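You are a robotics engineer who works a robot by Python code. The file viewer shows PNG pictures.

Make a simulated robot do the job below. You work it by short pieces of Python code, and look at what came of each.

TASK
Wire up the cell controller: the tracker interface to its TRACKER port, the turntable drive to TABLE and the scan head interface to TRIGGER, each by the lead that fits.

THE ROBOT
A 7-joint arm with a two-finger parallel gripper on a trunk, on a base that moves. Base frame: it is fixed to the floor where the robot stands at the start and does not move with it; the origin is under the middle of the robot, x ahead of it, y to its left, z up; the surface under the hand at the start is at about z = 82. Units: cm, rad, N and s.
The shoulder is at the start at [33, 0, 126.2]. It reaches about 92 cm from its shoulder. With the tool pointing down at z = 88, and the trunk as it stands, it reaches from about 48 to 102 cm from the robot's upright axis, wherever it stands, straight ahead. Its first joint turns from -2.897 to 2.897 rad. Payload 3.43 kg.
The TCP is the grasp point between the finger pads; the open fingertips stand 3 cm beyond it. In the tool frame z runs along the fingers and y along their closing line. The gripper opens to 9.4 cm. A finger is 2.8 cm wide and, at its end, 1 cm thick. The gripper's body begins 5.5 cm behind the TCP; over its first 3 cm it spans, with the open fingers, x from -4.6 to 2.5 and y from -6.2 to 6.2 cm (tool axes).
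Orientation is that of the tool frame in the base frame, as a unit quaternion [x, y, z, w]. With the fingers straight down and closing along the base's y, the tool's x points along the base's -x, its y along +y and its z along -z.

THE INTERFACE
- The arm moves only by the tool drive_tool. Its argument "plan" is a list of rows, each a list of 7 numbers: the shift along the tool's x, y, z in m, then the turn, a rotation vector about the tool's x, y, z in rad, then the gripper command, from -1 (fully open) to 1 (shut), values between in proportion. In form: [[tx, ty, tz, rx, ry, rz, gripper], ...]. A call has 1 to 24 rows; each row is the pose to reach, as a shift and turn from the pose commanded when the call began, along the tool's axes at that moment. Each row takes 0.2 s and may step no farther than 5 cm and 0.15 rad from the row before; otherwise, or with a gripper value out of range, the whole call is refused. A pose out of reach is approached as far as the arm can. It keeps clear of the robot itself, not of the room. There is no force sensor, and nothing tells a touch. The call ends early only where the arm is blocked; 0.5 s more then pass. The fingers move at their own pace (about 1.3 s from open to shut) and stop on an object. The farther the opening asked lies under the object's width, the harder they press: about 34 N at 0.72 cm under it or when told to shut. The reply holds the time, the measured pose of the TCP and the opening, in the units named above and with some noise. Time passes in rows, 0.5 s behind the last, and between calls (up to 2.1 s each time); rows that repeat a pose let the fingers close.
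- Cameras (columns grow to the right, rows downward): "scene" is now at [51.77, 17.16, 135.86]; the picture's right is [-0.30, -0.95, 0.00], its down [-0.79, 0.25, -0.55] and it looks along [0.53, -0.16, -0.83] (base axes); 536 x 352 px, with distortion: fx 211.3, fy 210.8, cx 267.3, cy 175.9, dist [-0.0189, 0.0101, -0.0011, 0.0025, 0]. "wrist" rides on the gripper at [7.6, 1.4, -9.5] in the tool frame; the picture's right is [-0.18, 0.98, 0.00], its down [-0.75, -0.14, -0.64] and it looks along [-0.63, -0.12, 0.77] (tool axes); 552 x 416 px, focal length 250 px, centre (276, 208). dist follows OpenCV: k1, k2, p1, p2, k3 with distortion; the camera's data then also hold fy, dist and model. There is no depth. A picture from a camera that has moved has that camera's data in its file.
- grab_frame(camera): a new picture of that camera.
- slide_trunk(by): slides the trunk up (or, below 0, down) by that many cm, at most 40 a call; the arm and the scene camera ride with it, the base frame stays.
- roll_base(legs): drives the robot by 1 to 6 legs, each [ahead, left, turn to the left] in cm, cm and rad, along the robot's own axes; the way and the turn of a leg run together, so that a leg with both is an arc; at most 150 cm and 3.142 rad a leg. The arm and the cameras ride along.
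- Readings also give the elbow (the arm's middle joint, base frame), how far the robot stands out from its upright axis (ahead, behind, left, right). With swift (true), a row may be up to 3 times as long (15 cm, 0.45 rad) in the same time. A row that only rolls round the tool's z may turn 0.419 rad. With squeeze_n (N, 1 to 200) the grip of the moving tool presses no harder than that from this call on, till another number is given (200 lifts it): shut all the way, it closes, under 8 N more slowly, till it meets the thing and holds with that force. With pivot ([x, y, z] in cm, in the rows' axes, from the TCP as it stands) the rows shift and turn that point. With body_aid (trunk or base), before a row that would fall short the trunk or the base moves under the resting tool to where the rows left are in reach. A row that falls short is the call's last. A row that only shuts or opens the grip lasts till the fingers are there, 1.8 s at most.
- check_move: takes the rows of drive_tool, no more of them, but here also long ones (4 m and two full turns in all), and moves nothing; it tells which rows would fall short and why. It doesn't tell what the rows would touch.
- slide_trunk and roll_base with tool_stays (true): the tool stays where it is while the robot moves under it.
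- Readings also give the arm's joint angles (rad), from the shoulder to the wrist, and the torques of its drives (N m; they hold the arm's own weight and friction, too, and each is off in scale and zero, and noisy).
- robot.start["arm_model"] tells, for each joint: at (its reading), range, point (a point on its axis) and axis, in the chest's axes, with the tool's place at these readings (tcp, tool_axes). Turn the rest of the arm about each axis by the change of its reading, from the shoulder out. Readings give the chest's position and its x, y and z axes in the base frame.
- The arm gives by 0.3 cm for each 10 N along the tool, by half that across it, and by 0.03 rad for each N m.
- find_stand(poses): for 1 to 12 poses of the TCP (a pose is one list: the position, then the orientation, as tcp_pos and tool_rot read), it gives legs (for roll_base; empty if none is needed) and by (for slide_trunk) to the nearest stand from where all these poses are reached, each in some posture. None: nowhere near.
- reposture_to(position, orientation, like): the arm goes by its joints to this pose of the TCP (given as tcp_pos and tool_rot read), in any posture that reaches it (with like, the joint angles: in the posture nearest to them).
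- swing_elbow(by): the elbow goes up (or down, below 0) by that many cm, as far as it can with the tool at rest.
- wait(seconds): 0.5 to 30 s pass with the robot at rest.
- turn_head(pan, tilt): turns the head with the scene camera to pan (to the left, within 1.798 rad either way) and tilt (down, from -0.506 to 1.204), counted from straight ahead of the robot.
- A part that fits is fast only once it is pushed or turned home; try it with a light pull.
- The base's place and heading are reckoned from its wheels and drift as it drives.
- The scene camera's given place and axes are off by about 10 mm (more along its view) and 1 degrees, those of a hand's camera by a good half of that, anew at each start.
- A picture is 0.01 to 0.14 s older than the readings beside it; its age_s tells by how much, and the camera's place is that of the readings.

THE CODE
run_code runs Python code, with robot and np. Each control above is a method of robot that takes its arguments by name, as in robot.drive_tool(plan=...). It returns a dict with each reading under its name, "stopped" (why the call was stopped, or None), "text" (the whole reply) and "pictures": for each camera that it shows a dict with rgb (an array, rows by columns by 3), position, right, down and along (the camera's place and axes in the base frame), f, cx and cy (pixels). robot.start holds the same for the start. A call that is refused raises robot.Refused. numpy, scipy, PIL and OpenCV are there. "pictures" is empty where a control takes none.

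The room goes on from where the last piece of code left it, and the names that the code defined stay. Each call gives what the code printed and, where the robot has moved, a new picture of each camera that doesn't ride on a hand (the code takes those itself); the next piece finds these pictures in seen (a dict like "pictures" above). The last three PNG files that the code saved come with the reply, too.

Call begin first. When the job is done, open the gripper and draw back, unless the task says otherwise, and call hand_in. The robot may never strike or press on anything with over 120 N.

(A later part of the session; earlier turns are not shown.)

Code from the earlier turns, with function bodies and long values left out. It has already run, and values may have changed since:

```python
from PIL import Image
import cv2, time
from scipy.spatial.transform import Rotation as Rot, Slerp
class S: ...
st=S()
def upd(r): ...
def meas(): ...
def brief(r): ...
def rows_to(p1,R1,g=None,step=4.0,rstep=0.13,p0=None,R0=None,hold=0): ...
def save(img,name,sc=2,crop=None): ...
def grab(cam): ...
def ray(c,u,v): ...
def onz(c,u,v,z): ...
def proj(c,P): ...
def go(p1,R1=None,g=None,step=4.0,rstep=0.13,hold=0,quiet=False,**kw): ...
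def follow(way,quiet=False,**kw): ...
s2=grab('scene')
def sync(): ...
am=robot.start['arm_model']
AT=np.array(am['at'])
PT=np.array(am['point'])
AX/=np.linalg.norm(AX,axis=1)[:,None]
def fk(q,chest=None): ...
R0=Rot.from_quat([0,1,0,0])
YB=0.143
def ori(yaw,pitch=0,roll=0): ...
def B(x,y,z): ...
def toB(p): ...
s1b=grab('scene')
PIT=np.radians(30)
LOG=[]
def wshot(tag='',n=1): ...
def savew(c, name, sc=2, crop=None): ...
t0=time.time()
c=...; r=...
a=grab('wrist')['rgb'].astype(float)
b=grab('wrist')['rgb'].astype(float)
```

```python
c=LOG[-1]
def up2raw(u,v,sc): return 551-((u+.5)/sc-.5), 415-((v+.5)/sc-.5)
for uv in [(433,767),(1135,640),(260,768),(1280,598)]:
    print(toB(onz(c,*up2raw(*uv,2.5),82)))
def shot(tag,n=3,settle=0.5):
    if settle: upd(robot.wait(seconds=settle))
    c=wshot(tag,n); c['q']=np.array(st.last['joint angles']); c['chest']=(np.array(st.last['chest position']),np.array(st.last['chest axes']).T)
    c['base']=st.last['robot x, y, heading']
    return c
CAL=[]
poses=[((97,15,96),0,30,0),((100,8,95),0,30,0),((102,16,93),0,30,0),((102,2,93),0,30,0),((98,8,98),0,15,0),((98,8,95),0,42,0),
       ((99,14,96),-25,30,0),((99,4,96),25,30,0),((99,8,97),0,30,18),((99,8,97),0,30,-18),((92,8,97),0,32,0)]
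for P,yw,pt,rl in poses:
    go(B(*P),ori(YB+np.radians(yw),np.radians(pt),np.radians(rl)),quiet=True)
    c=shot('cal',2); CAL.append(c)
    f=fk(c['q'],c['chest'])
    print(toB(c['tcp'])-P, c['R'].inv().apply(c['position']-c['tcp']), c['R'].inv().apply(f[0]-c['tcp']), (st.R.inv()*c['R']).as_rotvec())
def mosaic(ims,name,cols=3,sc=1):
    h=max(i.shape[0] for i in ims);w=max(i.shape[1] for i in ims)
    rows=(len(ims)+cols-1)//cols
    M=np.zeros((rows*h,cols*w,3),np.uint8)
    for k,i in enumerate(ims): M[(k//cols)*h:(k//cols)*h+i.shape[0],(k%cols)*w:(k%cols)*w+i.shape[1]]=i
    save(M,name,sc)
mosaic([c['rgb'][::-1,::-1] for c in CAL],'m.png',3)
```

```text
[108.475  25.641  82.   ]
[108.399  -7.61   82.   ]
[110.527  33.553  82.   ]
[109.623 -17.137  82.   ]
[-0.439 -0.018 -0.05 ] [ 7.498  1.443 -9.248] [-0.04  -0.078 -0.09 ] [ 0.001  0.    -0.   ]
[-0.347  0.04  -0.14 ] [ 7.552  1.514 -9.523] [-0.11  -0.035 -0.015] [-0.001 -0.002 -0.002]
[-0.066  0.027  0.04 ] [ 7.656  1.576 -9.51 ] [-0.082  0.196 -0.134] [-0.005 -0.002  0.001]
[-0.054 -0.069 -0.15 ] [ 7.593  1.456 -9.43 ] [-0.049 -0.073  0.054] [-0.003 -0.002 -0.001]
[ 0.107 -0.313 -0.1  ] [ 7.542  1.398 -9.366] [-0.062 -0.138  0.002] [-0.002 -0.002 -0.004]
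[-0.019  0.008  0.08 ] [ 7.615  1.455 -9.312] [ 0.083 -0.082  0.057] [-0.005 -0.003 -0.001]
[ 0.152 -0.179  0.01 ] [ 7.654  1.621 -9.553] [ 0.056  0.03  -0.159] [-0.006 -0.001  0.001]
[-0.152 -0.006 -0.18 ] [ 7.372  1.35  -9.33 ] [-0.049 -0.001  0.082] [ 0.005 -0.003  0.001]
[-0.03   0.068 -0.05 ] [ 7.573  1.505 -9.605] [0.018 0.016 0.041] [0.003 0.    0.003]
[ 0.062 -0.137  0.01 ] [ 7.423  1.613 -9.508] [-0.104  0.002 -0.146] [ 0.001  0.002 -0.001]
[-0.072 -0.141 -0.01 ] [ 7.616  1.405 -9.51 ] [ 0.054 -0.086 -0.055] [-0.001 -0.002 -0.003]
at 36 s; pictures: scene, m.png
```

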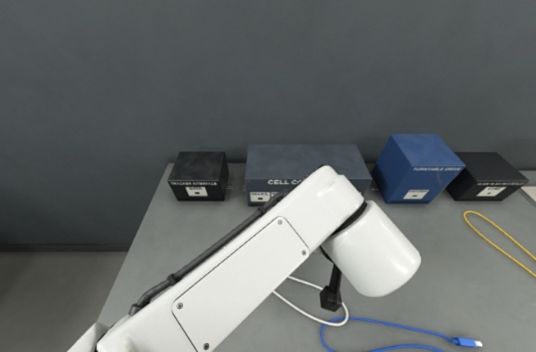

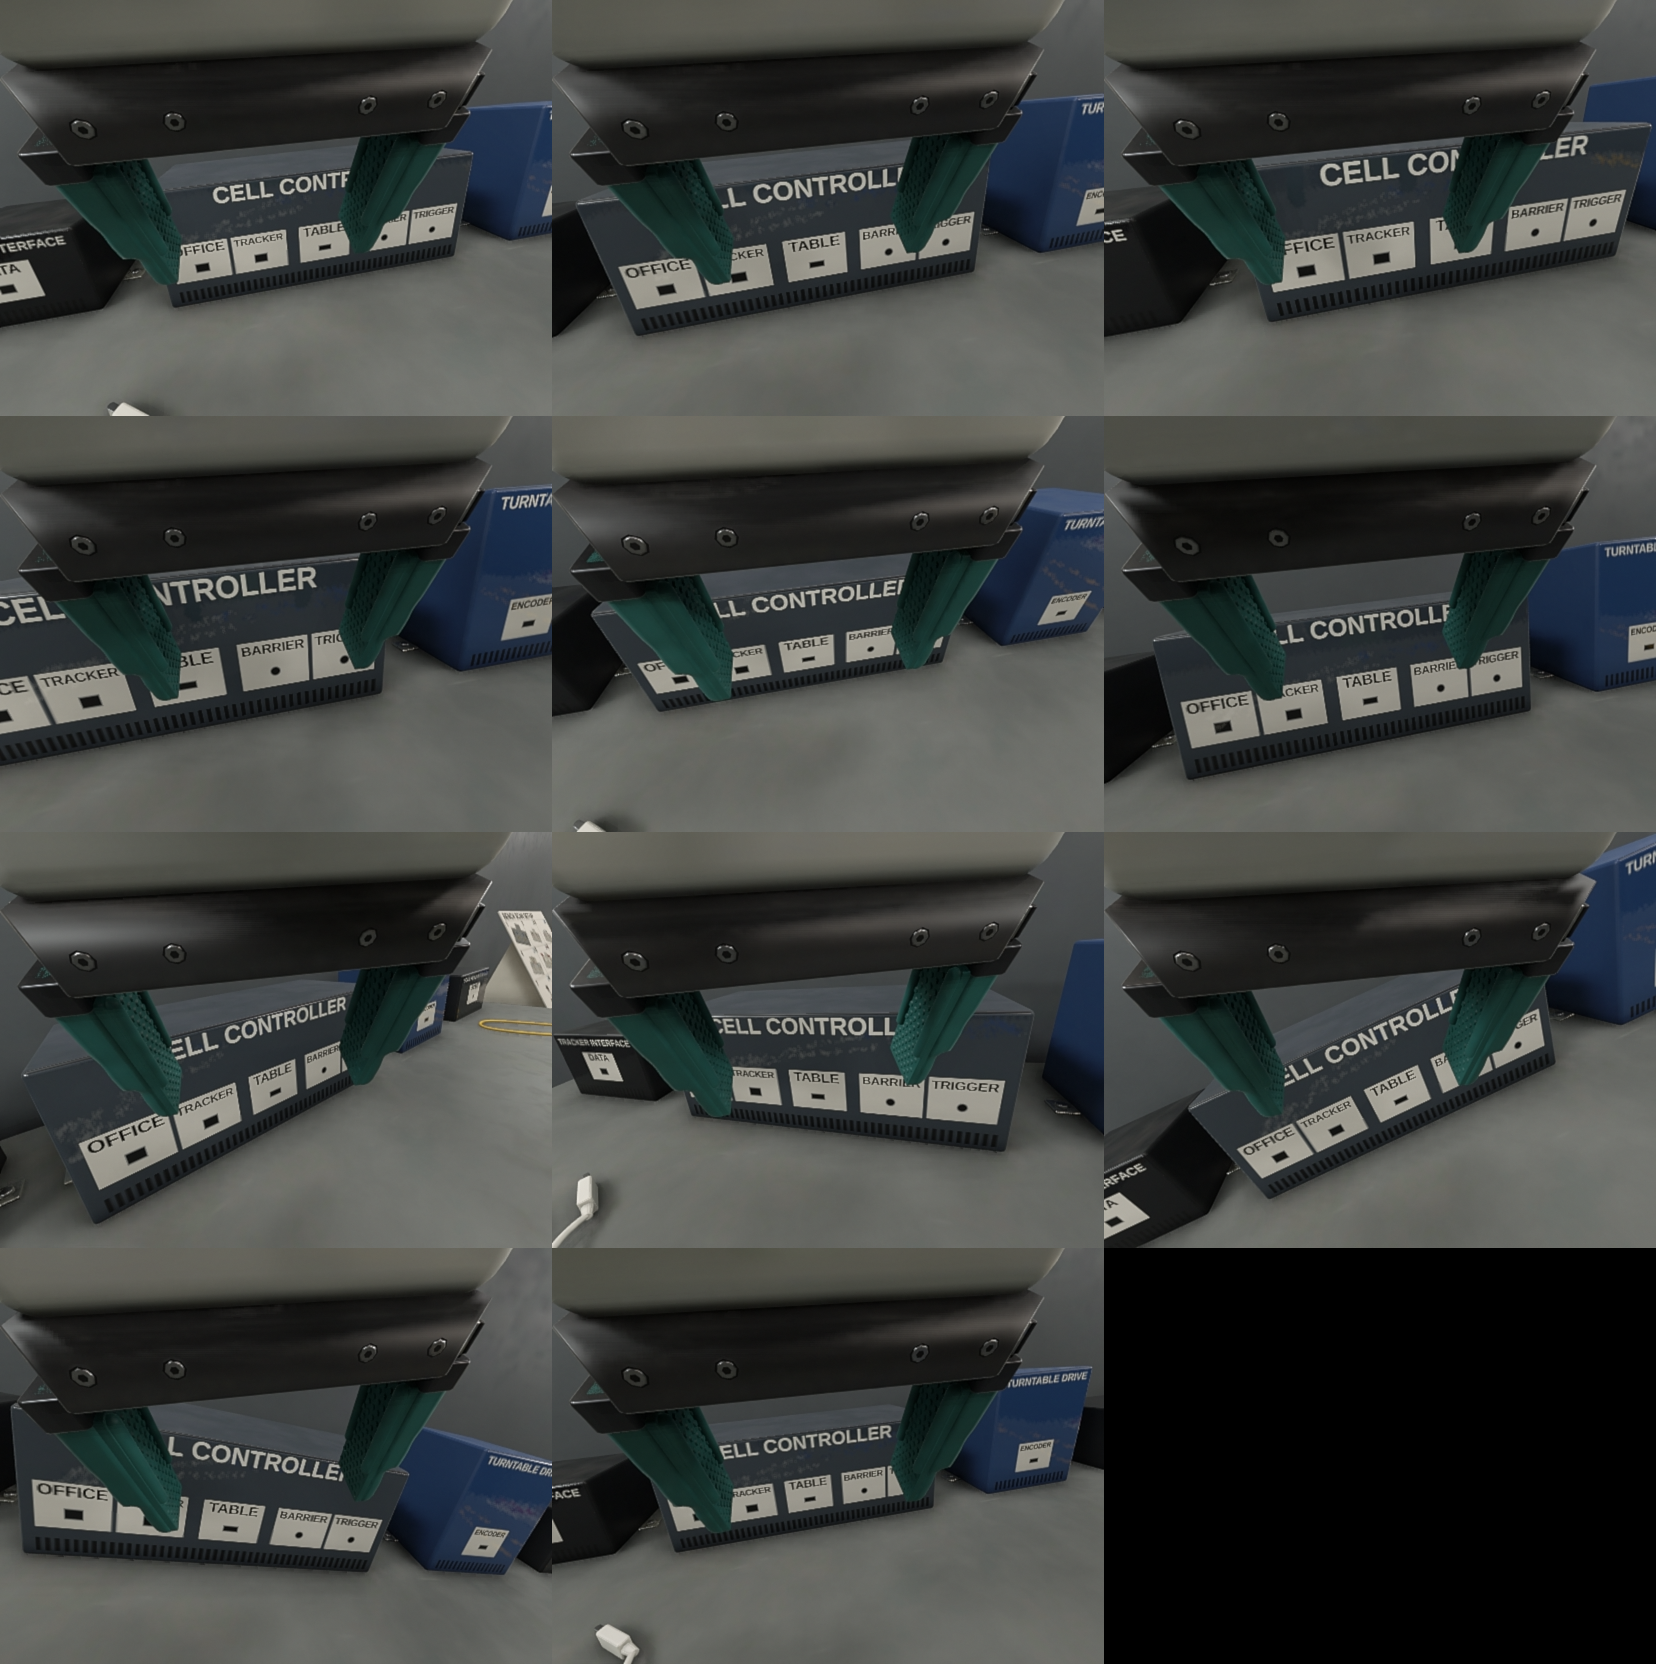

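```python
from scipy.optimize import least_squares
from scipy import ndimage as ndi
obs_m={0:dict(OFF=(203,267),TRK=(261,257),TAB=(325,247),BAR=(384,237),TRG=(432,229)),
1:dict(OFF=(666,289),TRK=(739,277),TAB=(817,264),BAR=(888,252)),
2:dict(OFF=(1306,270),TRK=(1381,258),BAR=(1535,232),TRG=(1593,223)),
3:dict(TRK=(90,701),BAR=(275,671),ENC=(528,623)),
4:dict(TRK=(742,669),TAB=(808,659),BAR=(870,649),ENC=(1060,613)),
5:dict(OFF=(1222,727),TRK=(1294,714),TAB=(1370,700),BAR=(1440,688),TRG=(1496,678)),
6:dict(OFF=(136,1156),TRK=(211,1122),TAB=(275,1092),BAR=(324,1070)),
7:dict(TRK=(755,1091),TAB=(818,1096),BAR=(890,1102),TRG=(962,1107),DAT=(604,1071)),
8:dict(OFF=(1280,1156),TRK=(1336,1130),TAB=(1401,1100),TRG=(1518,1045),DAT=(1114,1222)),
9:dict(OFF=(73,1514),TAB=(230,1529),BAR=(299,1534),TRG=(351,1539),ENC=(483,1547)),
10:dict(TRK=(752,1508),TAB=(810,1499),BAR=(864,1490),ENC=(1034,1460))}
def lin(img):
    return (img.astype(float).mean(2)/255)
def blob(c,u,v,rad=14):
    g=lin(c['rgb']); u0,v0=int(round(u)),int(round(v))
    x0,y0=max(0,u0-rad),max(0,v0-rad)
    P=g[y0:v0+rad+1,x0:u0+rad+1]
    hi=np.percentile(P,75); lo=P[max(0,v0-y0-1):v0-y0+2,max(0,u0-x0-1):u0-x0+2].min()
    m=P<(hi+lo)/2; L,n=ndi.label(m)
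    l=L[v0-y0,u0-x0]
    if l==0:
        yy,xx=np.nonzero(m); k=np.argmin((yy-(v0-y0))**2+(xx-(u0-x0))**2); l=L[yy[k],xx[k]]
    mm=ndi.binary_dilation(L==l,iterations=2)
    lo2=np.percentile(P[L==l],60)
    w=np.clip((hi-P)/(hi-lo2),0,1)*mm
    w[w<0.08]=0
    yy,xx=np.mgrid[:P.shape[0],:P.shape[1]]
    return np.array([(w*xx).sum()/w.sum()+x0,(w*yy).sum()/w.sum()+y0]),w.sum()
OBS=[]
for k,d in obs_m.items():
    for nm,(u,v) in d.items():
        uu,vv=551-(u-552*(k%3)),415-(v-416*(k//3))
        b,a=blob(CAL[k],uu,vv); OBS.append((CAL[k],nm,b))
        if np.hypot(b[0]-uu,b[1]-vv)>1.5: print('off',k,nm,b,(uu,vv),a)
def camM(c): return np.stack([c['right'],c['down'],c['along']],1)
def orth(M):
    U,_,Vt=np.linalg.svd(M); return U@Vt
# nominal mount
Rtc=Rot.from_matrix(np.array([c['R'].inv().as_matrix()@orth(camM(c)) for c in CAL])).mean()
ttc=np.mean([c['R'].inv().apply(c['position']-c['tcp']) for c in CAL],0)
print(ttc,Rtc.as_matrix().T)
def pose_src(c,src):
    if src=='cam': return np.array(c['position']),orth(camM(c))
    if src=='tcp': return c['tcp']+c['R'].apply(ttc),(c['R']*Rtc).as_matrix()
    if src=='fk':
        f=fk(c['q'],c['chest']); return f[0]+f[1]@ttc,f[1]@Rtc.as_matrix()
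    if src=='cmd': return c['cmd'][0]+c['cmd'][1].apply(ttc),(c['cmd'][1]*Rtc).as_matrix()
def BA(OBS,src,freef=False):
    names=sorted(set(o[1] for o in OBS))
    X0=np.concatenate([np.zeros(6),[249.5,0],np.tile(B(109,8,87),len(names))])
    def res(x):
        out=[]; dR=Rot.from_rotvec(x[3:6]).as_matrix(); f=x[6] if freef else 249.5
        for c,nm,b in OBS:
            p,M=pose_src(c,src); p=p+M@x[:3]; M=M@dR
            i=8+3*names.index(nm); X=M.T@(x[i:i+3]-p)
            xy=X[:2]/X[2]
            if freef: xy=xy*(1+x[7]*(xy@xy))
            out+=list(np.array([275.5,207.5])+f*xy-b)
        return np.array(out+[1e-3*(x[6]-249.5),1e-3*x[7]])
    s=least_squares(res,X0,loss='soft_l1')
    cov=np.linalg.inv(s.jac.T@s.jac)*np.mean(s.fun**2)
    print(src,'rms',np.sqrt(np.mean(s.fun**2)),'x',s.x[:8],'sd',np.sqrt(np.diag(cov))[:8])
    for i,nm in enumerate(names): print('   ',nm,toB(s.x[8+3*i:11+3*i]))
    return s
for src in ['cam','tcp','fk','cmd']: s=BA(OBS,src)
s=BA(OBS,'cam',True)
```

```text
off 1 TRK [369.244 140.282] (364, 138) 260.04274611398966
[ 7.554  1.485 -9.445] [[-0.184  0.983 -0.   ]
 [-0.754 -0.141 -0.642]
 [-0.631 -0.118  0.767]]
cam rms 0.6389731655377278 x [ -0.426   0.04    0.323  -0.001  -0.004  -0.017 249.5     0.   ] sd [  0.117   0.119   0.077   0.003   0.004   0.003 638.973 638.973]
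    BAR [108.826   0.933  86.327]
    DAT [111.051  41.819  85.447]
    ENC [110.371 -25.188  86.425]
    OFF [108.451  21.08   86.224]
    TAB [108.803   7.961  86.229]
    TRG [108.918  -5.047  86.428]
    TRK [108.567  15.035  86.26 ]
tcp rms 0.6620570537961931 x [ -0.719   0.088   0.074  -0.009  -0.003  -0.011 249.5    -0.   ] sd [  0.12    0.127   0.082   0.003   0.004   0.003 662.057 662.057]
    BAR [108.541   0.74   86.657]
    DAT [108.906  38.186  87.22 ]
    ENC [110.126 -25.298  86.662]
    OFF [108.246  20.751  86.584]
    TAB [108.434   7.722  86.631]
    TRG [108.615  -5.249  86.66 ]
    TRK [108.26   14.76   86.683]
fk rms 0.760620927647168 x [ -0.701  -0.178  -0.032  -0.01    0.005  -0.003 249.5     0.   ] sd [  0.157   0.143   0.103   0.004   0.005   0.003 760.621 760.621]
    BAR [108.754   0.894  86.287]
    DAT [109.261  39.501  86.97 ]
    ENC [110.024 -24.918  86.278]
    OFF [108.388  21.216  86.41 ]
    TAB [108.555   7.985  86.362]
    TRG [108.801  -5.098  86.246]
    TRK [108.399  15.121  86.44 ]
cmd rms 1.072577508999803 x [ -0.115  -0.419   0.224  -0.017  -0.02   -0.011 249.5    -0.   ] sd [   0.217    0.22     0.132    0.006    0.007    0.006 1072.578 1072.578]
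    BAR [108.396   1.041  86.523]
    DAT [109.202  38.051  87.098]
    ENC [110.025 -25.57   86.422]
    OFF [108.672  20.96   86.159]
    TAB [108.464   7.958  86.432]
    TRG [108.398  -4.93   86.539]
    TRK [108.444  14.957  86.416]
cam rms 0.6126026197490432 x [ -0.521  -0.087   0.782  -0.006  -0.001  -0.017 243.275   0.001] sd [0.115 0.126 0.249 0.004 0.004 0.003 2.463 0.007]
    BAR [108.789   0.893  86.326]
    DAT [109.941  40.347  86.164]
    ENC [110.635 -25.784  86.272]
    OFF [108.359  21.049  86.245]
    TAB [108.783   7.944  86.211]
    TRG [108.852  -5.076  86.445]
    TRK [108.554  15.033  86.234]
at 36 s; pictures: none, as the robot has not moved
```

```python
OBS=[o for o in OBS if not (o[0] is CAL[1] and o[1]=='TRK')]
for src in ['cam','tcp']:
    s=BA(OBS,src)
    for k,cc in enumerate(CAL):
        print(k,[(o[1],np.round(s.fun[2*i:2*i+2],1).tolist()) for i,o in enumerate(OBS) if o[0] is cc])
go(B(92,24,96),ori(YB+np.radians(20),np.radians(0)))
c=shot('white'); savew(c,'w.png',2.5)
```

```text
cam rms 0.40434260922534004 x [ -0.414   0.058   0.322  -0.     -0.004  -0.017 249.5    -0.   ] sd [  0.074   0.075   0.049   0.002   0.002   0.002 404.343 404.343]
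    BAR [108.822   0.933  86.335]
    DAT [111.095  41.864  85.434]
    ENC [110.367 -25.206  86.424]
    OFF [108.457  21.079  86.235]
    TAB [108.803   7.96   86.236]
    TRG [108.91   -5.047  86.435]
    TRK [108.576  15.024  86.249]
0 [('OFF', [0.3, 0.4]), ('TRK', [-0.1, 0.3]), ('TAB', [-0.3, 0.3]), ('BAR', [-0.9, 0.3]), ('TRG', [-1.1, 0.7])]
1 [('OFF', [-0.2, 0.5]), ('TAB', [0.2, 0.4]), ('BAR', [0.6, 0.2])]
2 [('OFF', [-0.3, 0.1]), ('TRK', [-0.2, -0.1]), ('BAR', [0.5, -0.4]), ('TRG', [0.6, 0.0])]
3 [('TRK', [-0.7, 0.9]), ('BAR', [0.0, 0.6]), ('ENC', [0.6, 0.0])]
4 [('TRK', [1.2, 0.1]), ('TAB', [0.9, 0.4]), ('BAR', [0.7, 0.1]), ('ENC', [0.0, 0.1])]
5 [('OFF', [0.5, -0.0]), ('TRK', [0.2, -0.2]), ('TAB', [-0.1, -0.3]), ('BAR', [-0.1, -0.2]), ('TRG', [0.0, 0.2])]
6 [('OFF', [-0.1, -0.6]), ('TRK', [-0.3, -0.5]), ('TAB', [0.1, -0.2]), ('BAR', [-0.3, -0.1])]
7 [('TRK', [0.7, -0.3]), ('TAB', [0.0, -0.4]), ('BAR', [-0.0, -0.6]), ('TRG', [-0.0, -0.3]), ('DAT', [0.0, -0.2])]
8 [('OFF', [-0.5, 0.1]), ('TRK', [-0.4, -0.3]), ('TAB', [-0.2, -0.3]), ('TRG', [0.5, -0.6]), ('DAT', [0.0, 0.1])]
9 [('OFF', [0.2, -0.1]), ('TAB', [-0.4, -0.2]), ('BAR', [-0.5, -0.4]), ('TRG', [-0.4, -0.1]), ('ENC', [-0.4, -0.5])]
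10 [('TRK', [0.2, 0.5]), ('TAB', [0.0, 0.5]), ('BAR', [0.0, 0.5]), ('ENC', [-0.3, 0.3])]
tcp rms 0.5281149748366019 x [ -0.706   0.097   0.076  -0.009  -0.004  -0.011 249.5    -0.   ] sd [  0.095   0.101   0.066   0.003   0.003   0.002 528.115 528.115]
    BAR [108.536   0.738  86.665]
    DAT [108.941  38.208  87.209]
    ENC [110.133 -25.334  86.656]
    OFF [108.255  20.747  86.588]
    TAB [108.434   7.718  86.637]
    TRG [108.605  -5.25   86.668]
    TRK [108.267  14.746  86.67 ]
0 [('OFF', [-0.1, 0.3]), ('TRK', [0.3, 0.3]), ('TAB', [0.2, 0.1]), ('BAR', [0.6, -0.0]), ('TRG', [0.7, -0.3])]
1 [('OFF', [0.1, 0.6]), ('TAB', [0.5, 0.3]), ('BAR', [0.8, 0.2])]
2 [('OFF', [-0.1, -0.5]), ('TRK', [0.0, -0.1]), ('BAR', [-0.2, 0.3]), ('TRG', [-0.7, 0.3])]
3 [('TRK', [-0.2, 0.2]), ('BAR', [-0.2, 0.0]), ('ENC', [0.1, 0.1])]
4 [('TRK', [-0.1, -0.7]), ('TAB', [-0.5, -0.8]), ('BAR', [-0.4, -0.9]), ('ENC', [-0.7, -0.9])]
5 [('OFF', [-1.5, -1.3]), ('TRK', [-0.7, -1.0]), ('TAB', [-0.9, -1.2]), ('BAR', [-0.6, -1.0]), ('TRG', [-0.7, -1.2])]
6 [('OFF', [-0.0, 0.4]), ('TRK', [-0.1, 0.4]), ('TAB', [-0.3, 0.3]), ('BAR', [-0.2, 0.3])]
7 [('TRK', [0.2, 0.6]), ('TAB', [-0.1, 0.6]), ('BAR', [0.0, 0.8]), ('TRG', [-0.1, 0.6]), ('DAT', [-0.1, 0.3])]
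8 [('OFF', [1.0, -0.1]), ('TRK', [1.3, -0.0]), ('TAB', [0.8, 0.3]), ('TRG', [0.6, 0.5]), ('DAT', [-0.1, -0.2])]
9 [('OFF', [0.4, 0.1]), ('TAB', [0.5, 0.0]), ('BAR', [0.6, 0.1]), ('TRG', [0.5, -0.2]), ('ENC', [0.8, 0.4])]
10 [('TRK', [0.0, -0.1]), ('TAB', [-0.4, -0.1]), ('BAR', [-0.3, 0.0]), ('ENC', [-0.3, 0.3])]
t 37.9 tcp [87.17, 36.73, 95.99] q [-0.241, 0.971, -0.002, 0.002] w 9.39 stopped None
  j [-1.398, 1.395, 1.639, 1.646, -1.393, -1.513, -0.604] tq [-1.14, 22.42, -8.86, 0.71, -0.8, 0.21, 0.1] elbow [55.14, 43.44, 119.19]
at 38 s; pictures: scene, w.png
```

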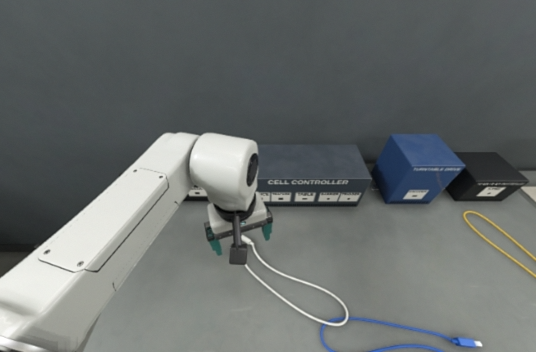

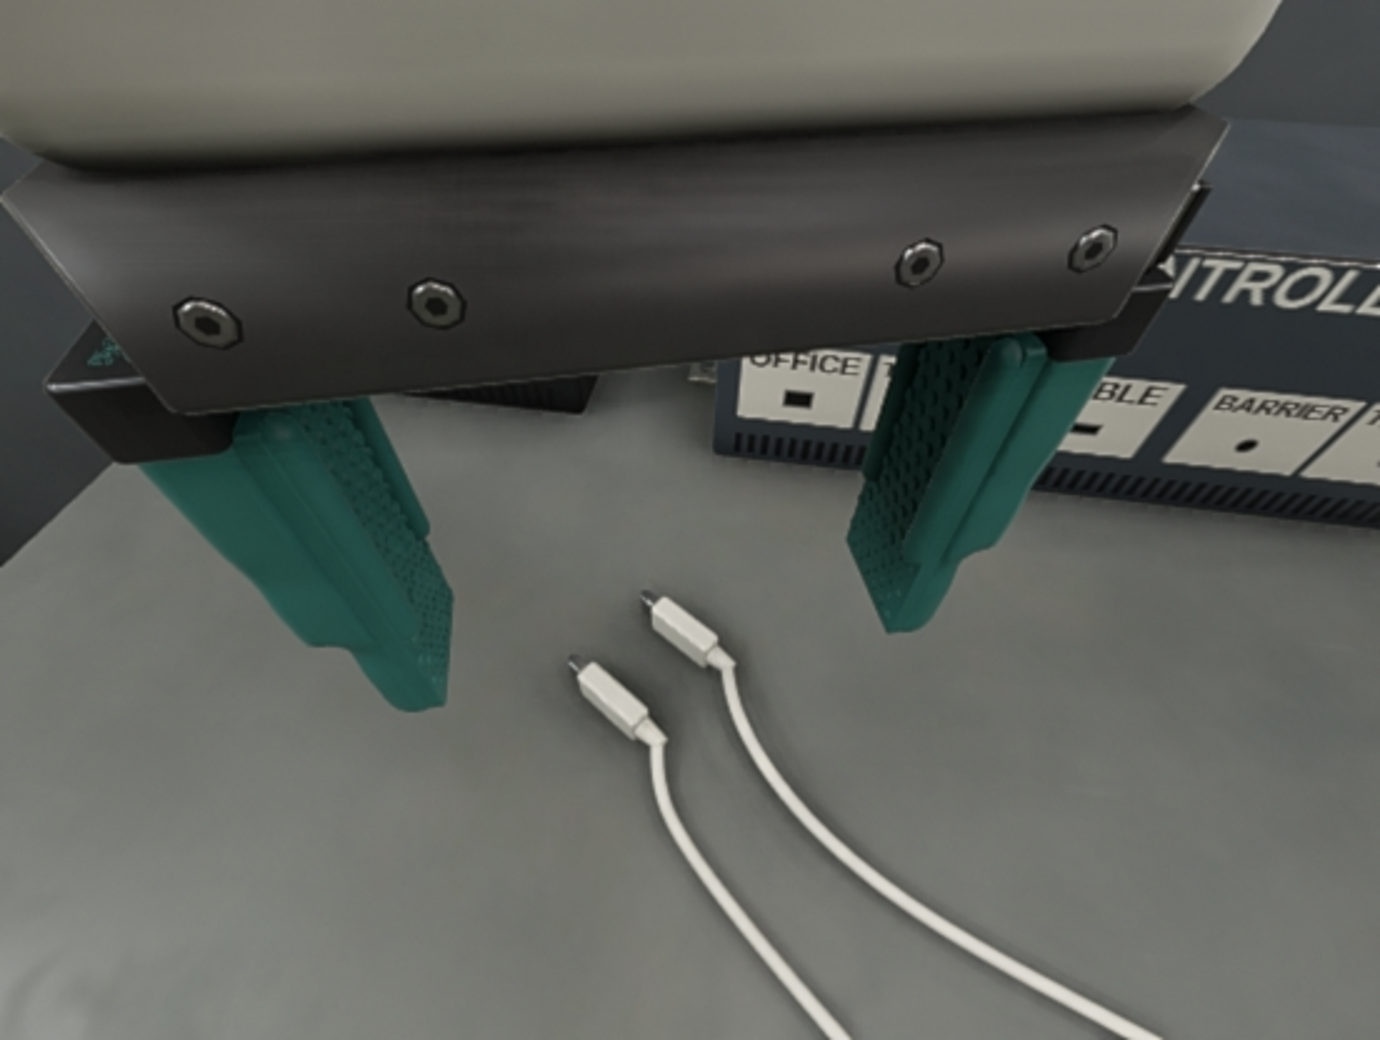

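```python
CORR=np.array([-0.45,0.06,0.27,-0.002,-0.004,-0.015])
def cam(c):
    M=orth(camM(c)); p=np.array(c['position'])+M@CORR[:3]; M=M@Rot.from_rotvec(CORR[3:]).as_matrix()
    return dict(position=p,right=M[:,0],down=M[:,1],along=M[:,2],f=249.5,cx=275.5,cy=207.5,rgb=c['rgb'])
cc=cam(c)
for uv in [(645,596),(662,602),(710,642),(572,660),(589,668),(640,712)]:
    print(toB(onz(cc,*up2raw(*uv,2.5),83)))
def zoomw(c,P,half=40,sc=6):
    u,v=proj(cam(c),P)[0]; u=int(round(u));v=int(round(v))
    im=np.pad(c['rgb'],((200,200),(200,200),(0,0)))[v+200-half:v+200+half,u+200-half:u+200+half][::-1,::-1]
    return np.array(Image.fromarray(np.ascontiguousarray(im)).resize((2*half*sc,2*half*sc),Image.BICUBIC))
W1=onz(cc,*up2raw(685,622,2.5),83); W2=onz(cc,*up2raw(614,690,2.5),83)
print(toB(W1),toB(W2))
Wm=(W1+W2)/2
WV=[]
for yw,pt,dz in [(55,0,6),(10,10,6),(-30,10,6)]:
    R=ori(YB+np.radians(yw),np.radians(pt))
    go(Wm+np.array([0,0,dz]),R,quiet=True)
    WV.append(shot('white',3))
mosaic([zoomw(c,Wm,70,4) for c in WV],'m.png',3)
savew(WV[0],'w.png',2)
```

```text
[98.409 26.509 83.   ]
[98.24 25.74 83.  ]
[96.716 23.468 83.   ]
[94.986 28.699 83.   ]
[94.769 27.95  83.   ]
[93.37  25.607 83.   ]
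[97.453 24.618 83.   ] [94.05  26.769 83.   ]
at 45 s; pictures: scene, m.png, w.png
```

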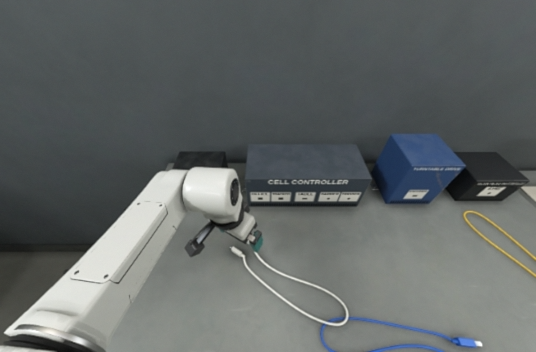

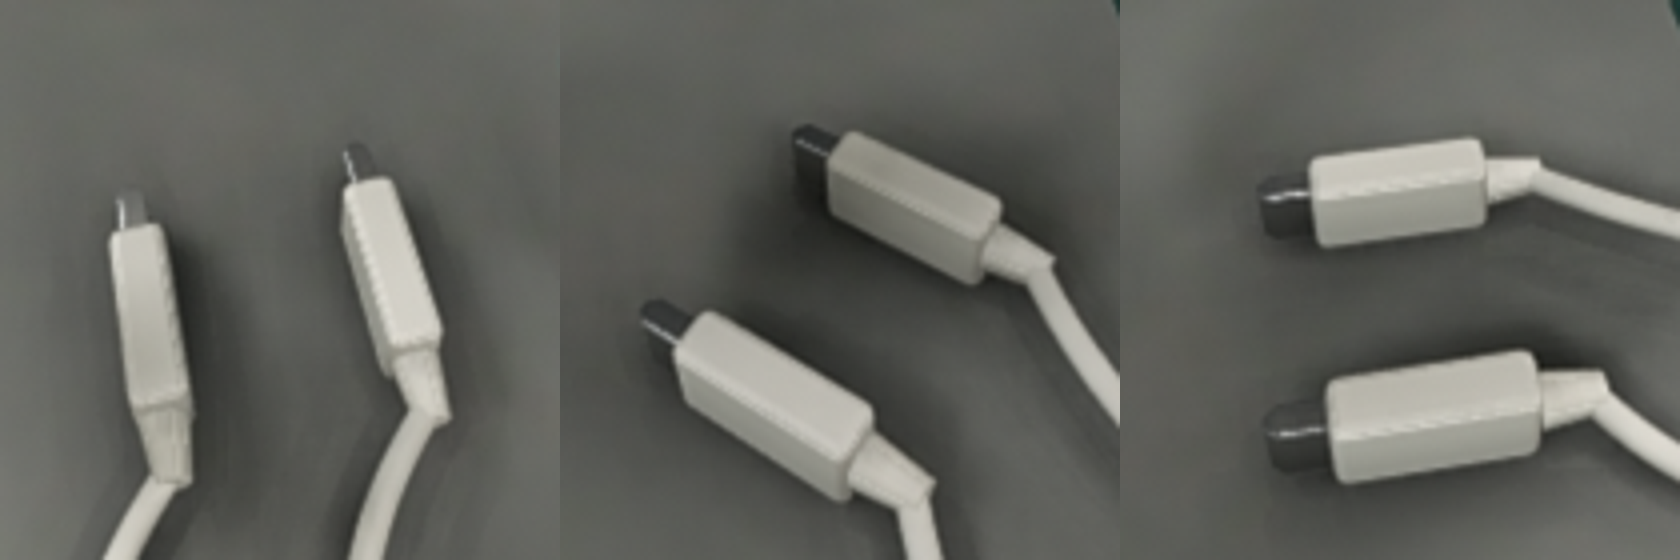

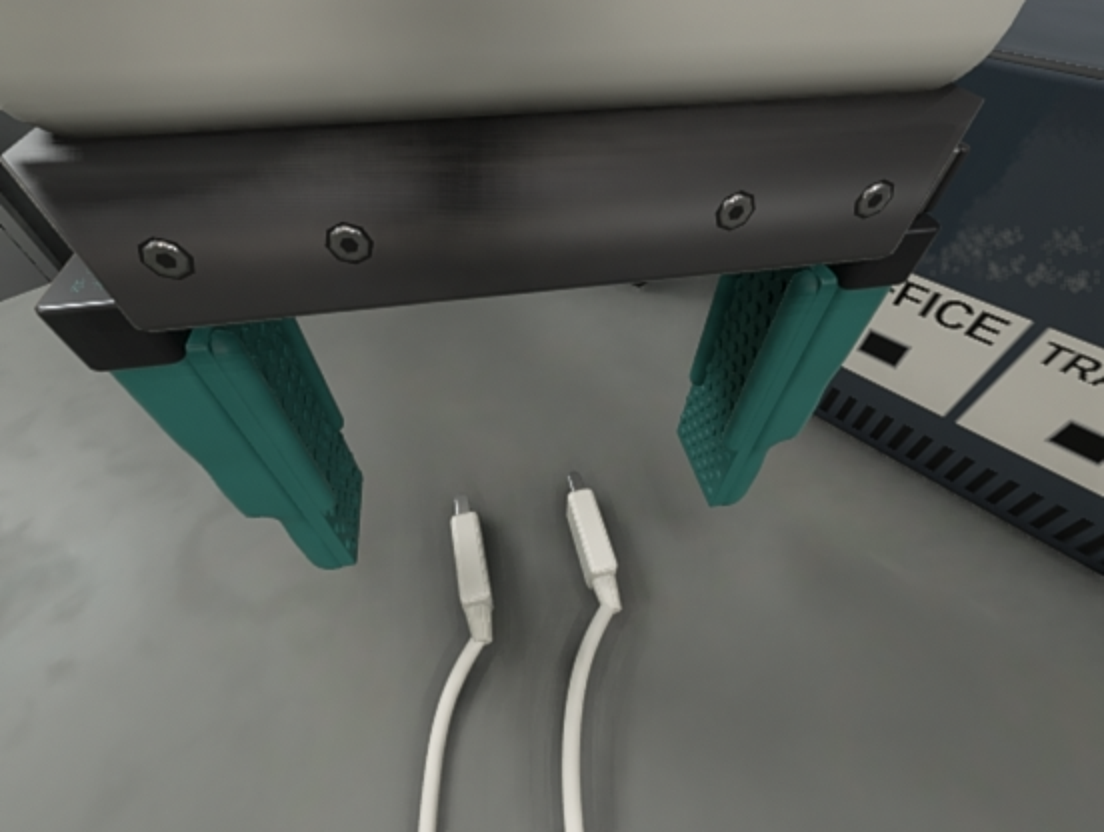

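```python
go(st.p+[0,0,10],quiet=True)
Bm=B(73.5,-21,83)
R=ori(YB-np.radians(60),0)
print(robot.check_move(plan=rows_to(Bm+[0,0,14],R))['text'])
go(Bm+[0,0,14],R)
c=shot('blue'); savew(c,'w.png',2.5)
```

```text
every row is in reach
t 48.7 tcp [75.81, -10.47, 97.07] q [0.435, 0.9, 0.0, -0.001] w 9.39 stopped None
  j [-0.382, 1.293, 1.655, 2.222, -1.302, -1.674, -0.794] tq [-0.98, 16.04, -8.25, 1.31, -0.88, 0.24, 0.26] elbow [82.73, 21.55, 115.5]
at 49 s; pictures: scene, w.png
```

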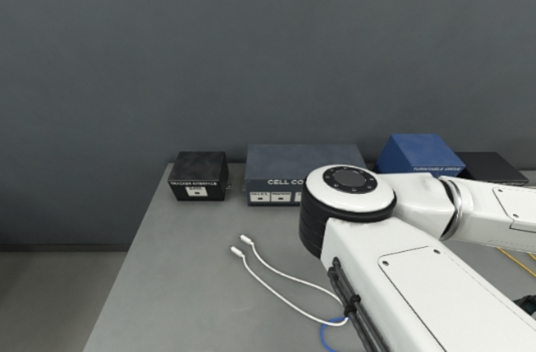

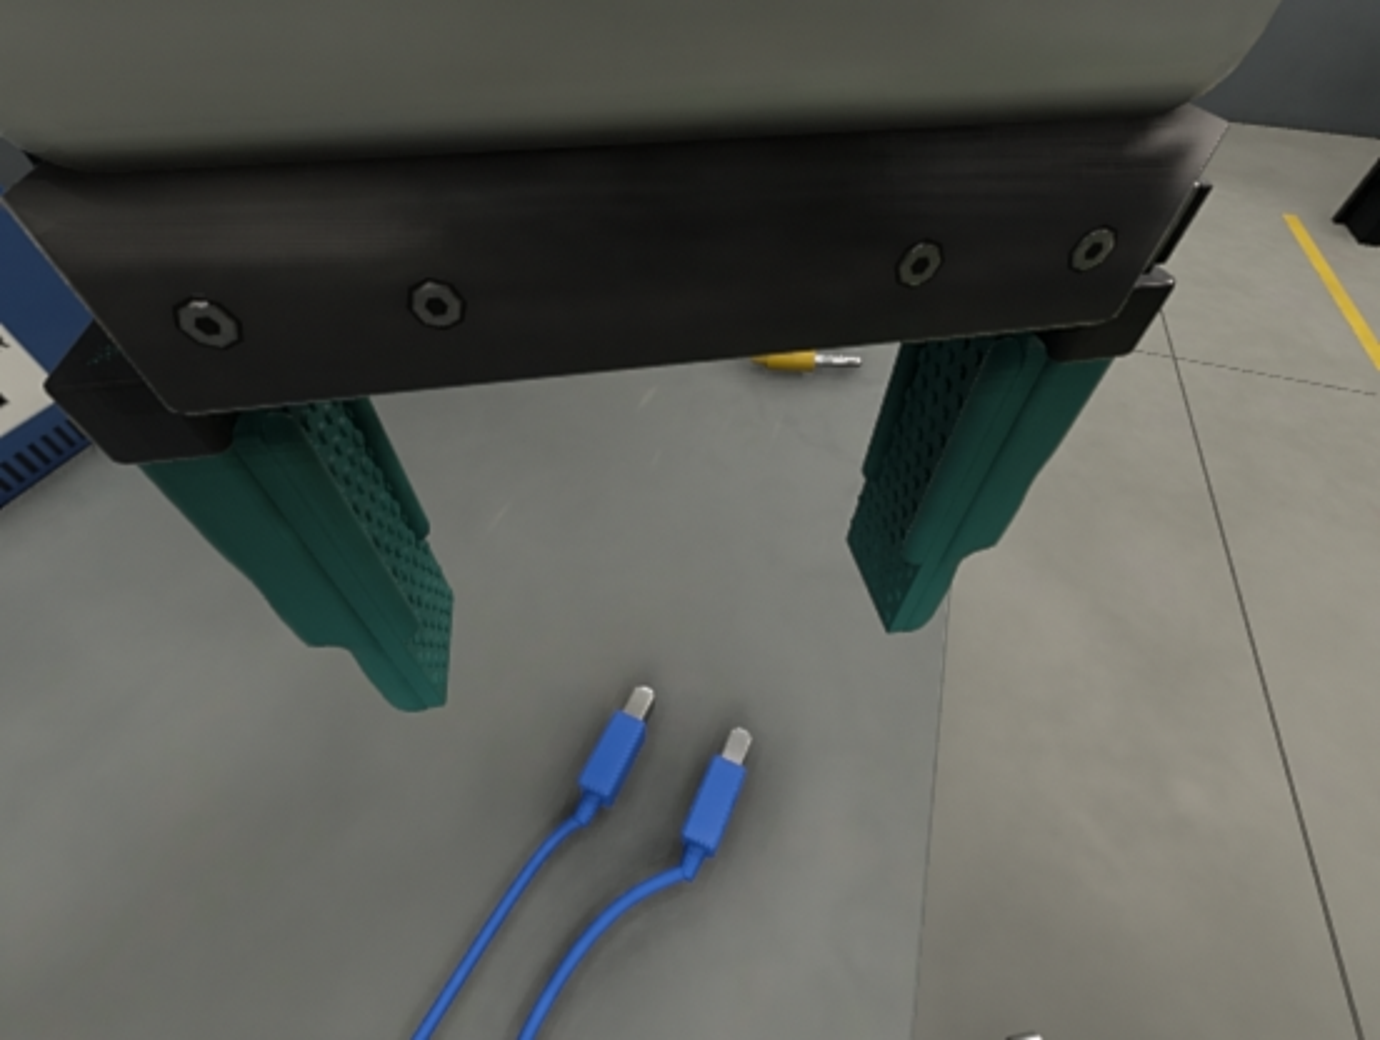

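```python
cc=cam(c)
B1=onz(cc,*up2raw(613,756,2.5),83); B2=onz(cc,*up2raw(714,803,2.5),83)
print(toB(B1),toB(B2))
for uv in [(643,690),(588,808),(741,732),(694,868)]: print(toB(onz(cc,*up2raw(*uv,2.5),83)))
Bm=(B1+B2)/2
BV=[]
for yw,pt,dz in [(-95,5,6),(-50,10,6),(-10,10,6),(-140,10,6)]:
    R=ori(YB+np.radians(yw),np.radians(pt))
    tx=robot.check_move(plan=rows_to(Bm+np.array([0,0,dz]),R))['text']
    if 'every row' not in tx: print(yw,tx); continue
    go(Bm+np.array([0,0,dz]),R)
    BV.append(shot('blue',3))
mosaic([zoomw(c,Bm,75,5) for c in BV],'m.png',2)
```

```text
[ 75.737 -20.982  83.   ] [ 71.701 -20.712  83.   ]
[ 75.698 -23.766  83.   ]
[ 75.809 -19.026  83.   ]
[ 71.546 -23.491  83.   ]
[ 71.677 -18.541  83.   ]
t 50.6 tcp [76.02, -10.11, 88.96] q [0.686, 0.726, -0.033, 0.032] w 9.39 stopped None
  j [-0.468, 1.265, 1.887, 2.168, -1.134, -1.403, -0.108] tq [-1.28, 16.99, -8.33, 2.28, -0.93, 0.28, 0.09] elbow [80.81, 24.35, 113.74]
t 52.9 tcp [76.0, -10.11, 89.1] q [0.354, 0.931, -0.033, 0.084] w 9.39 stopped None
  j [-0.555, 1.094, 1.817, 2.269, -0.916, -1.585, -0.862] tq [-0.64, 14.16, -7.26, 2.92, -0.69, 0.44, 0.22] elbow [77.2, 24.94, 107.85]
t 55.0 tcp [76.04, -10.11, 89.08] q [0.013, 0.996, -0.002, 0.088] w 9.39 stopped None
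  j [-0.487, 1.031, 1.772, 2.26, -0.85, -1.77, -1.573] tq [-0.87, 13.49, -7.67, 4.01, -0.74, 0.15, 0.15] elbow [77.32, 22.47, 106.06]
t 59.4 tcp [75.96, -10.2, 89.15] q [0.91, 0.407, -0.077, 0.036] w 9.39 stopped None
  j [-0.398, 1.485, 2.023, 2.107, -1.368, -1.098, 0.705] tq [-0.28, 17.82, -8.14, 1.2, -1.05, 0.36, 0.16] elbow [83.09, 23.17, 120.57]
at 60 s; pictures: scene, m.png
```

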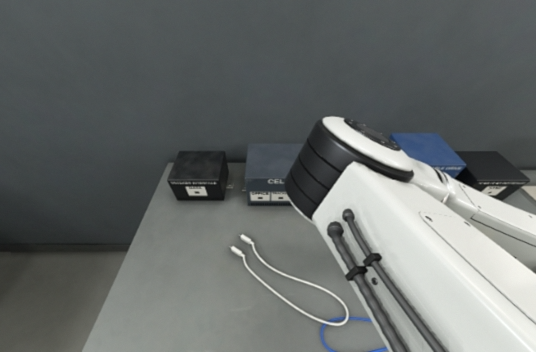

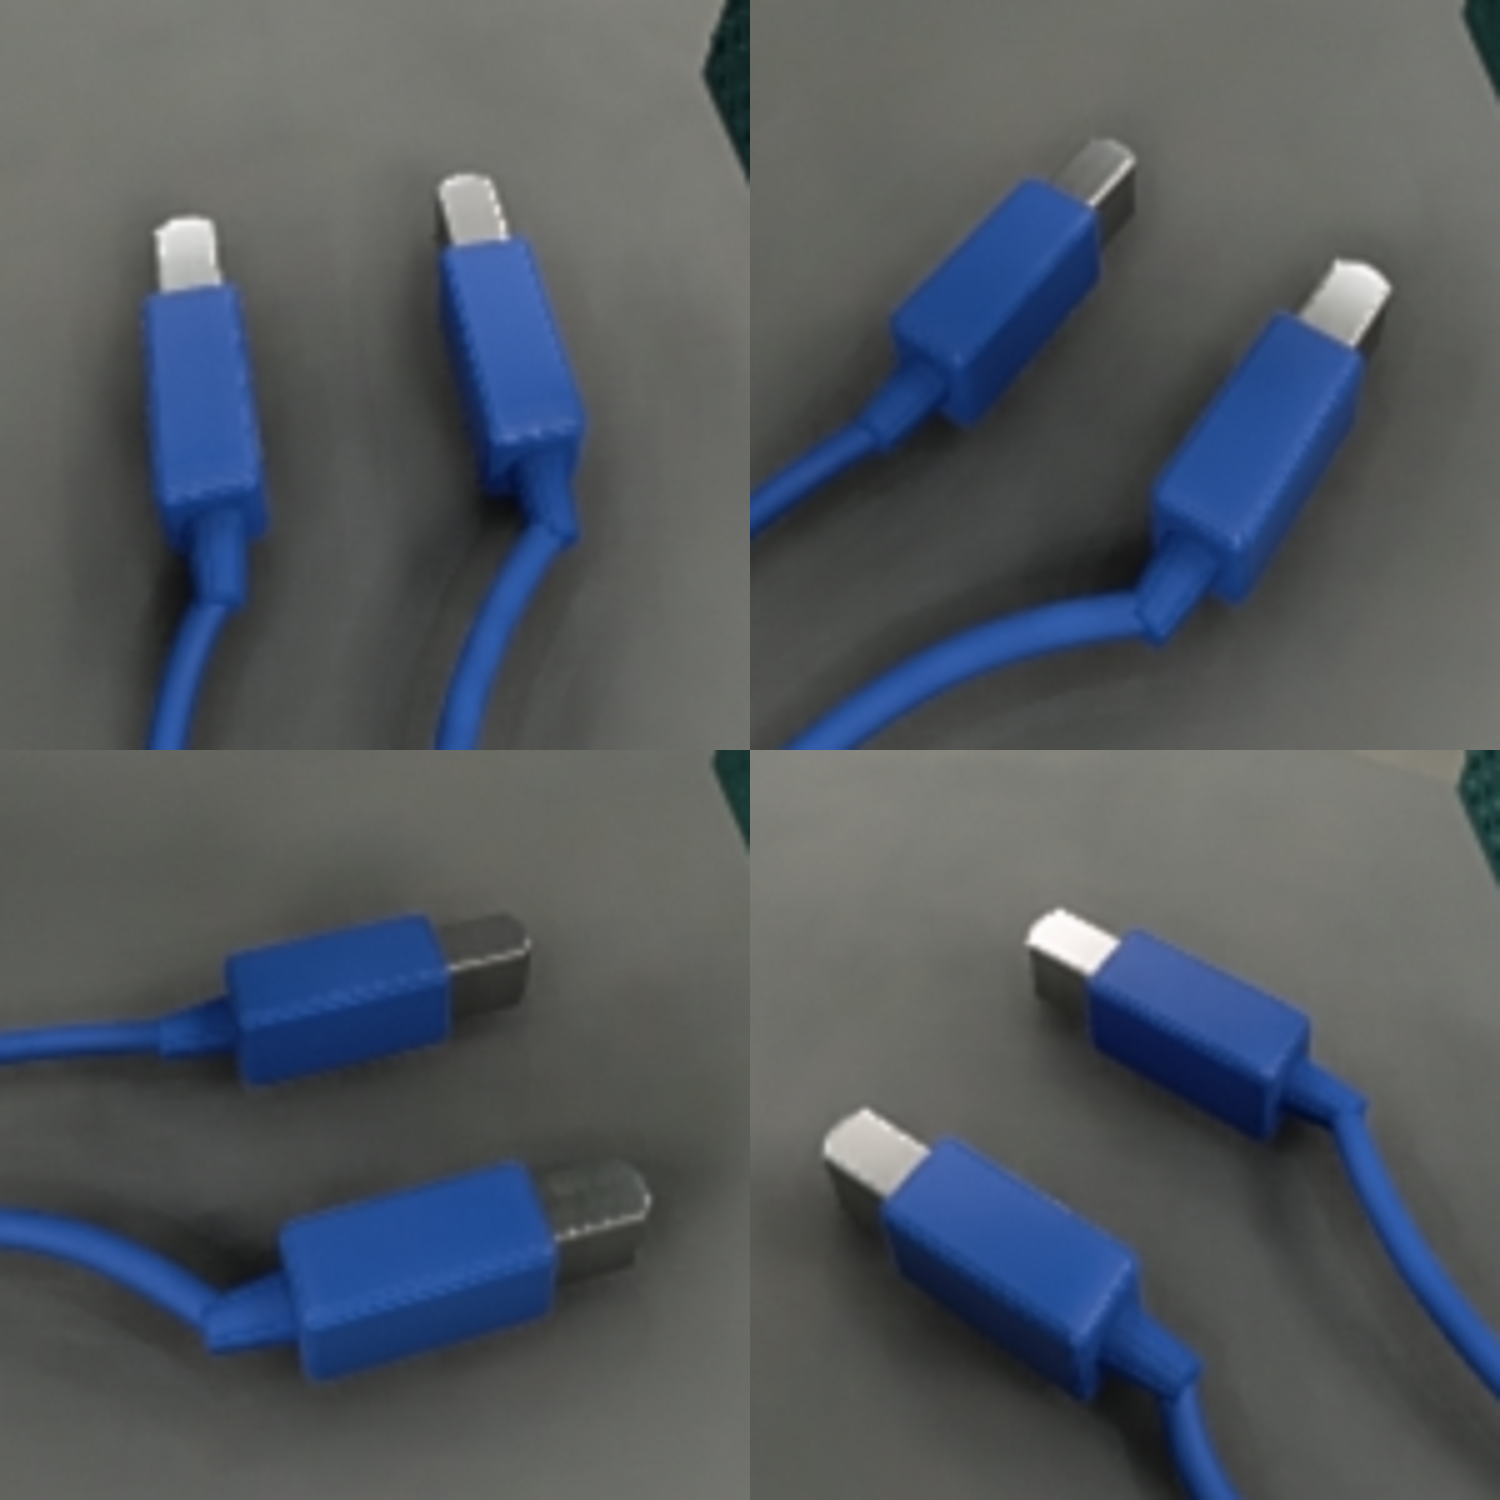

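```python
go(B(78,-22,93),ori(YB+np.radians(-60),np.radians(10)),quiet=True)
R=ori(YB+np.radians(50),np.radians(25))
print(robot.check_move(plan=rows_to(B(78,-22,93),R))['text'])
go(B(78,-22,93),R)
go(B(78.5,-24,88.5),R)
c=shot('bluefront',4); BV.append(c); savew(c,'w.png',2)
save(zoomw(c,Bm,100,5),'m.png',1)
```

```text
every row is in reach
t 65.8 tcp [80.3, -10.77, 93.03] q [-0.476, 0.852, 0.107, 0.189] w 9.39 stopped None
  j [-0.103, 1.414, 1.838, 2.016, -1.18, -1.82, -2.829] tq [-1.36, 18.67, -8.81, 1.4, -0.82, -0.49, 0.05] elbow [86.44, 12.11, 118.96]
t 66.7 tcp [81.16, -12.78, 88.44] q [-0.474, 0.853, 0.107, 0.19] w 9.39 stopped None
  j [-0.044, 1.349, 1.888, 1.894, -1.108, -1.765, -2.798] tq [-1.06, 19.22, -8.43, 1.11, -0.59, -0.15, 0.11] elbow [86.04, 10.17, 116.32]
at 67 s; pictures: scene, w.png, m.png
```

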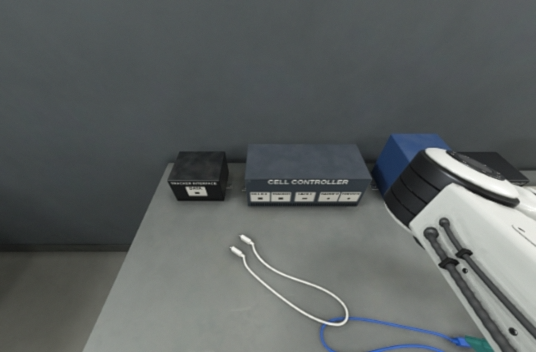

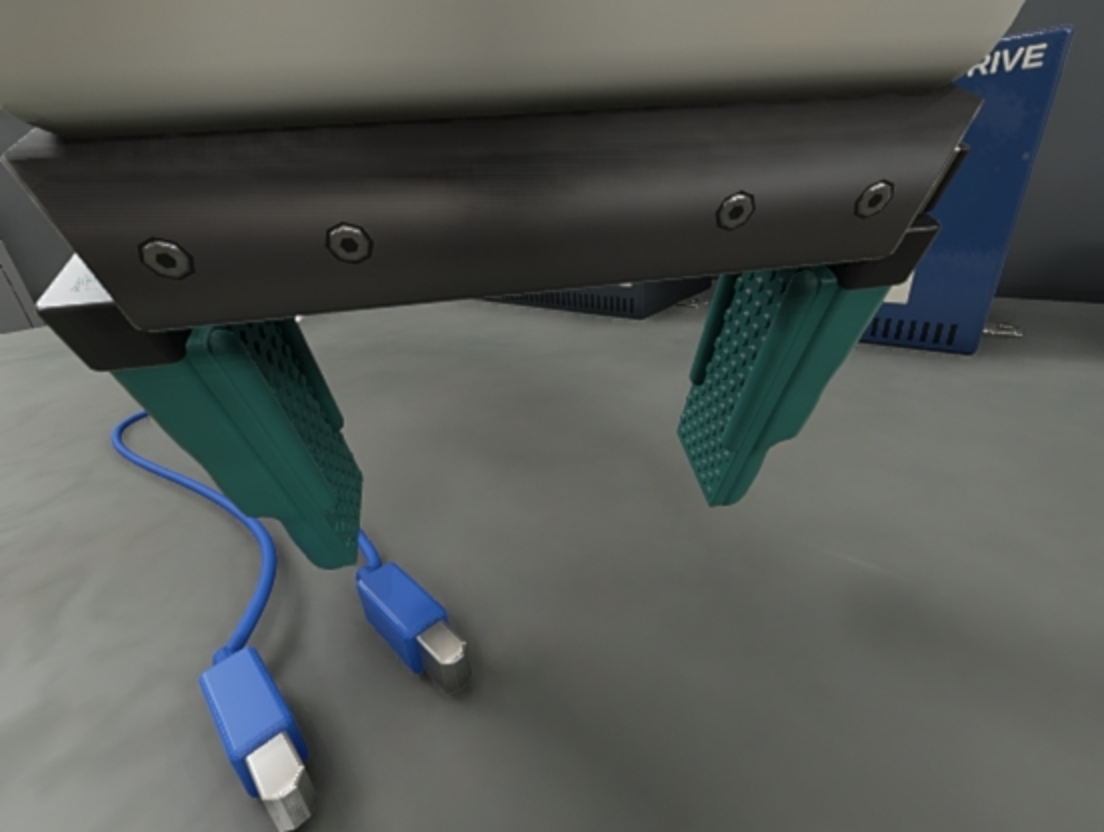

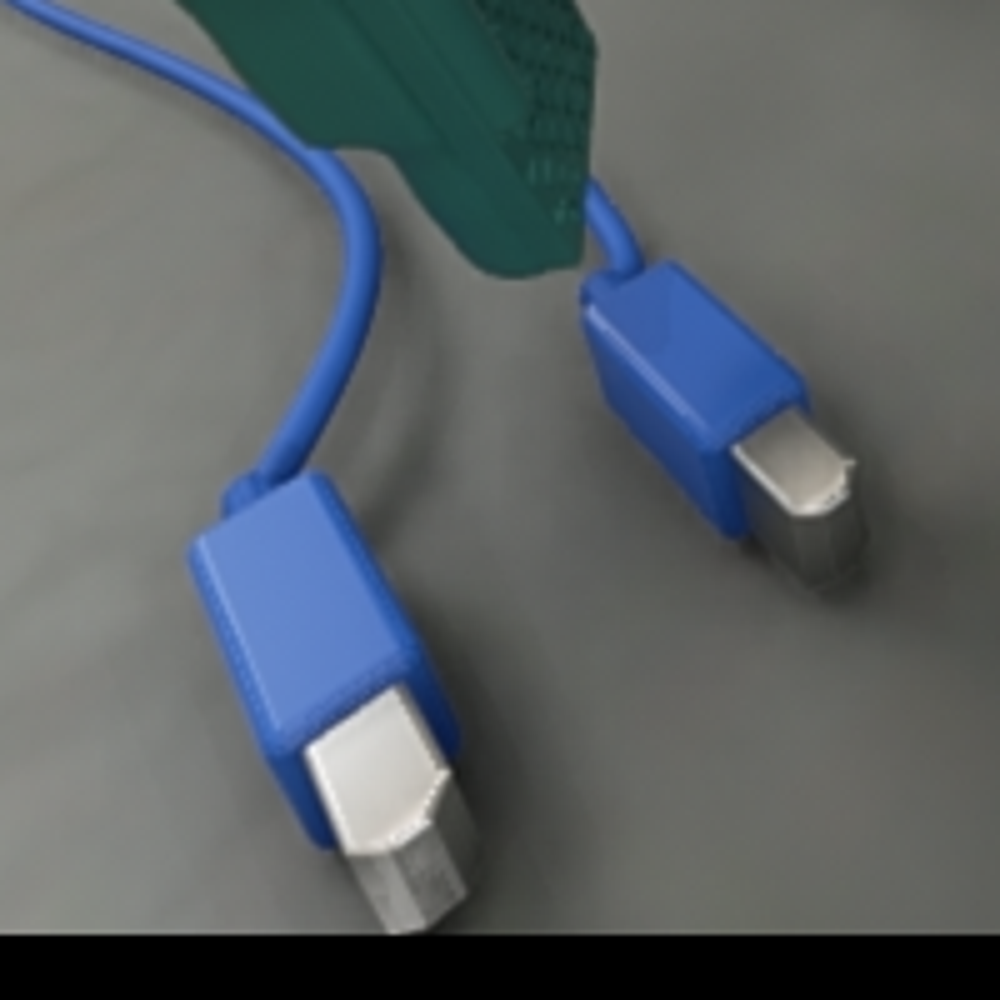

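```python
go(B(78,-22,94),quiet=True)
go(B(74,-24,94),ori(YB+np.radians(-60),np.radians(10)),quiet=True)
R=ori(YB+np.radians(-165),np.radians(25))
print(robot.check_move(plan=rows_to(B(72,-26,94),R))['text'])
go(B(72,-26,94),R)
go(B(72,-25,88.3),R)
c=shot('blueside',6); BV.append(c); savew(c,'w.png',2)
def enh(im,gam=0.6): 
    x=im.astype(float); lo,hi=np.percentile(x,0.5),np.percentile(x,97)
    return (np.clip((x-lo)/(hi-lo),0,1)**gam*255).astype(np.uint8)
save(enh(zoomw(c,B(75,-23,83),70,8),0.8),'m.png',1)
```

```text
every row is in reach
t 74.8 tcp [74.99, -15.4, 94.05] q [0.956, 0.195, -0.213, 0.042] w 9.39 stopped None
  j [-0.278, 1.536, 2.014, 1.946, -1.829, -1.042, 1.372] tq [-1.82, 19.91, -8.4, 0.75, -1.23, 0.21, 0.14] elbow [85.14, 19.03, 123.3]
t 75.7 tcp [74.96, -14.61, 88.18] q [0.956, 0.196, -0.213, 0.042] w 9.39 stopped None
  j [-0.283, 1.433, 2.105, 1.869, -1.738, -0.997, 1.422] tq [-1.31, 19.17, -8.56, 1.96, -1.05, 0.2, 0.11] elbow [84.62, 19.24, 119.44]
at 76 s; pictures: scene, w.png, m.png
```

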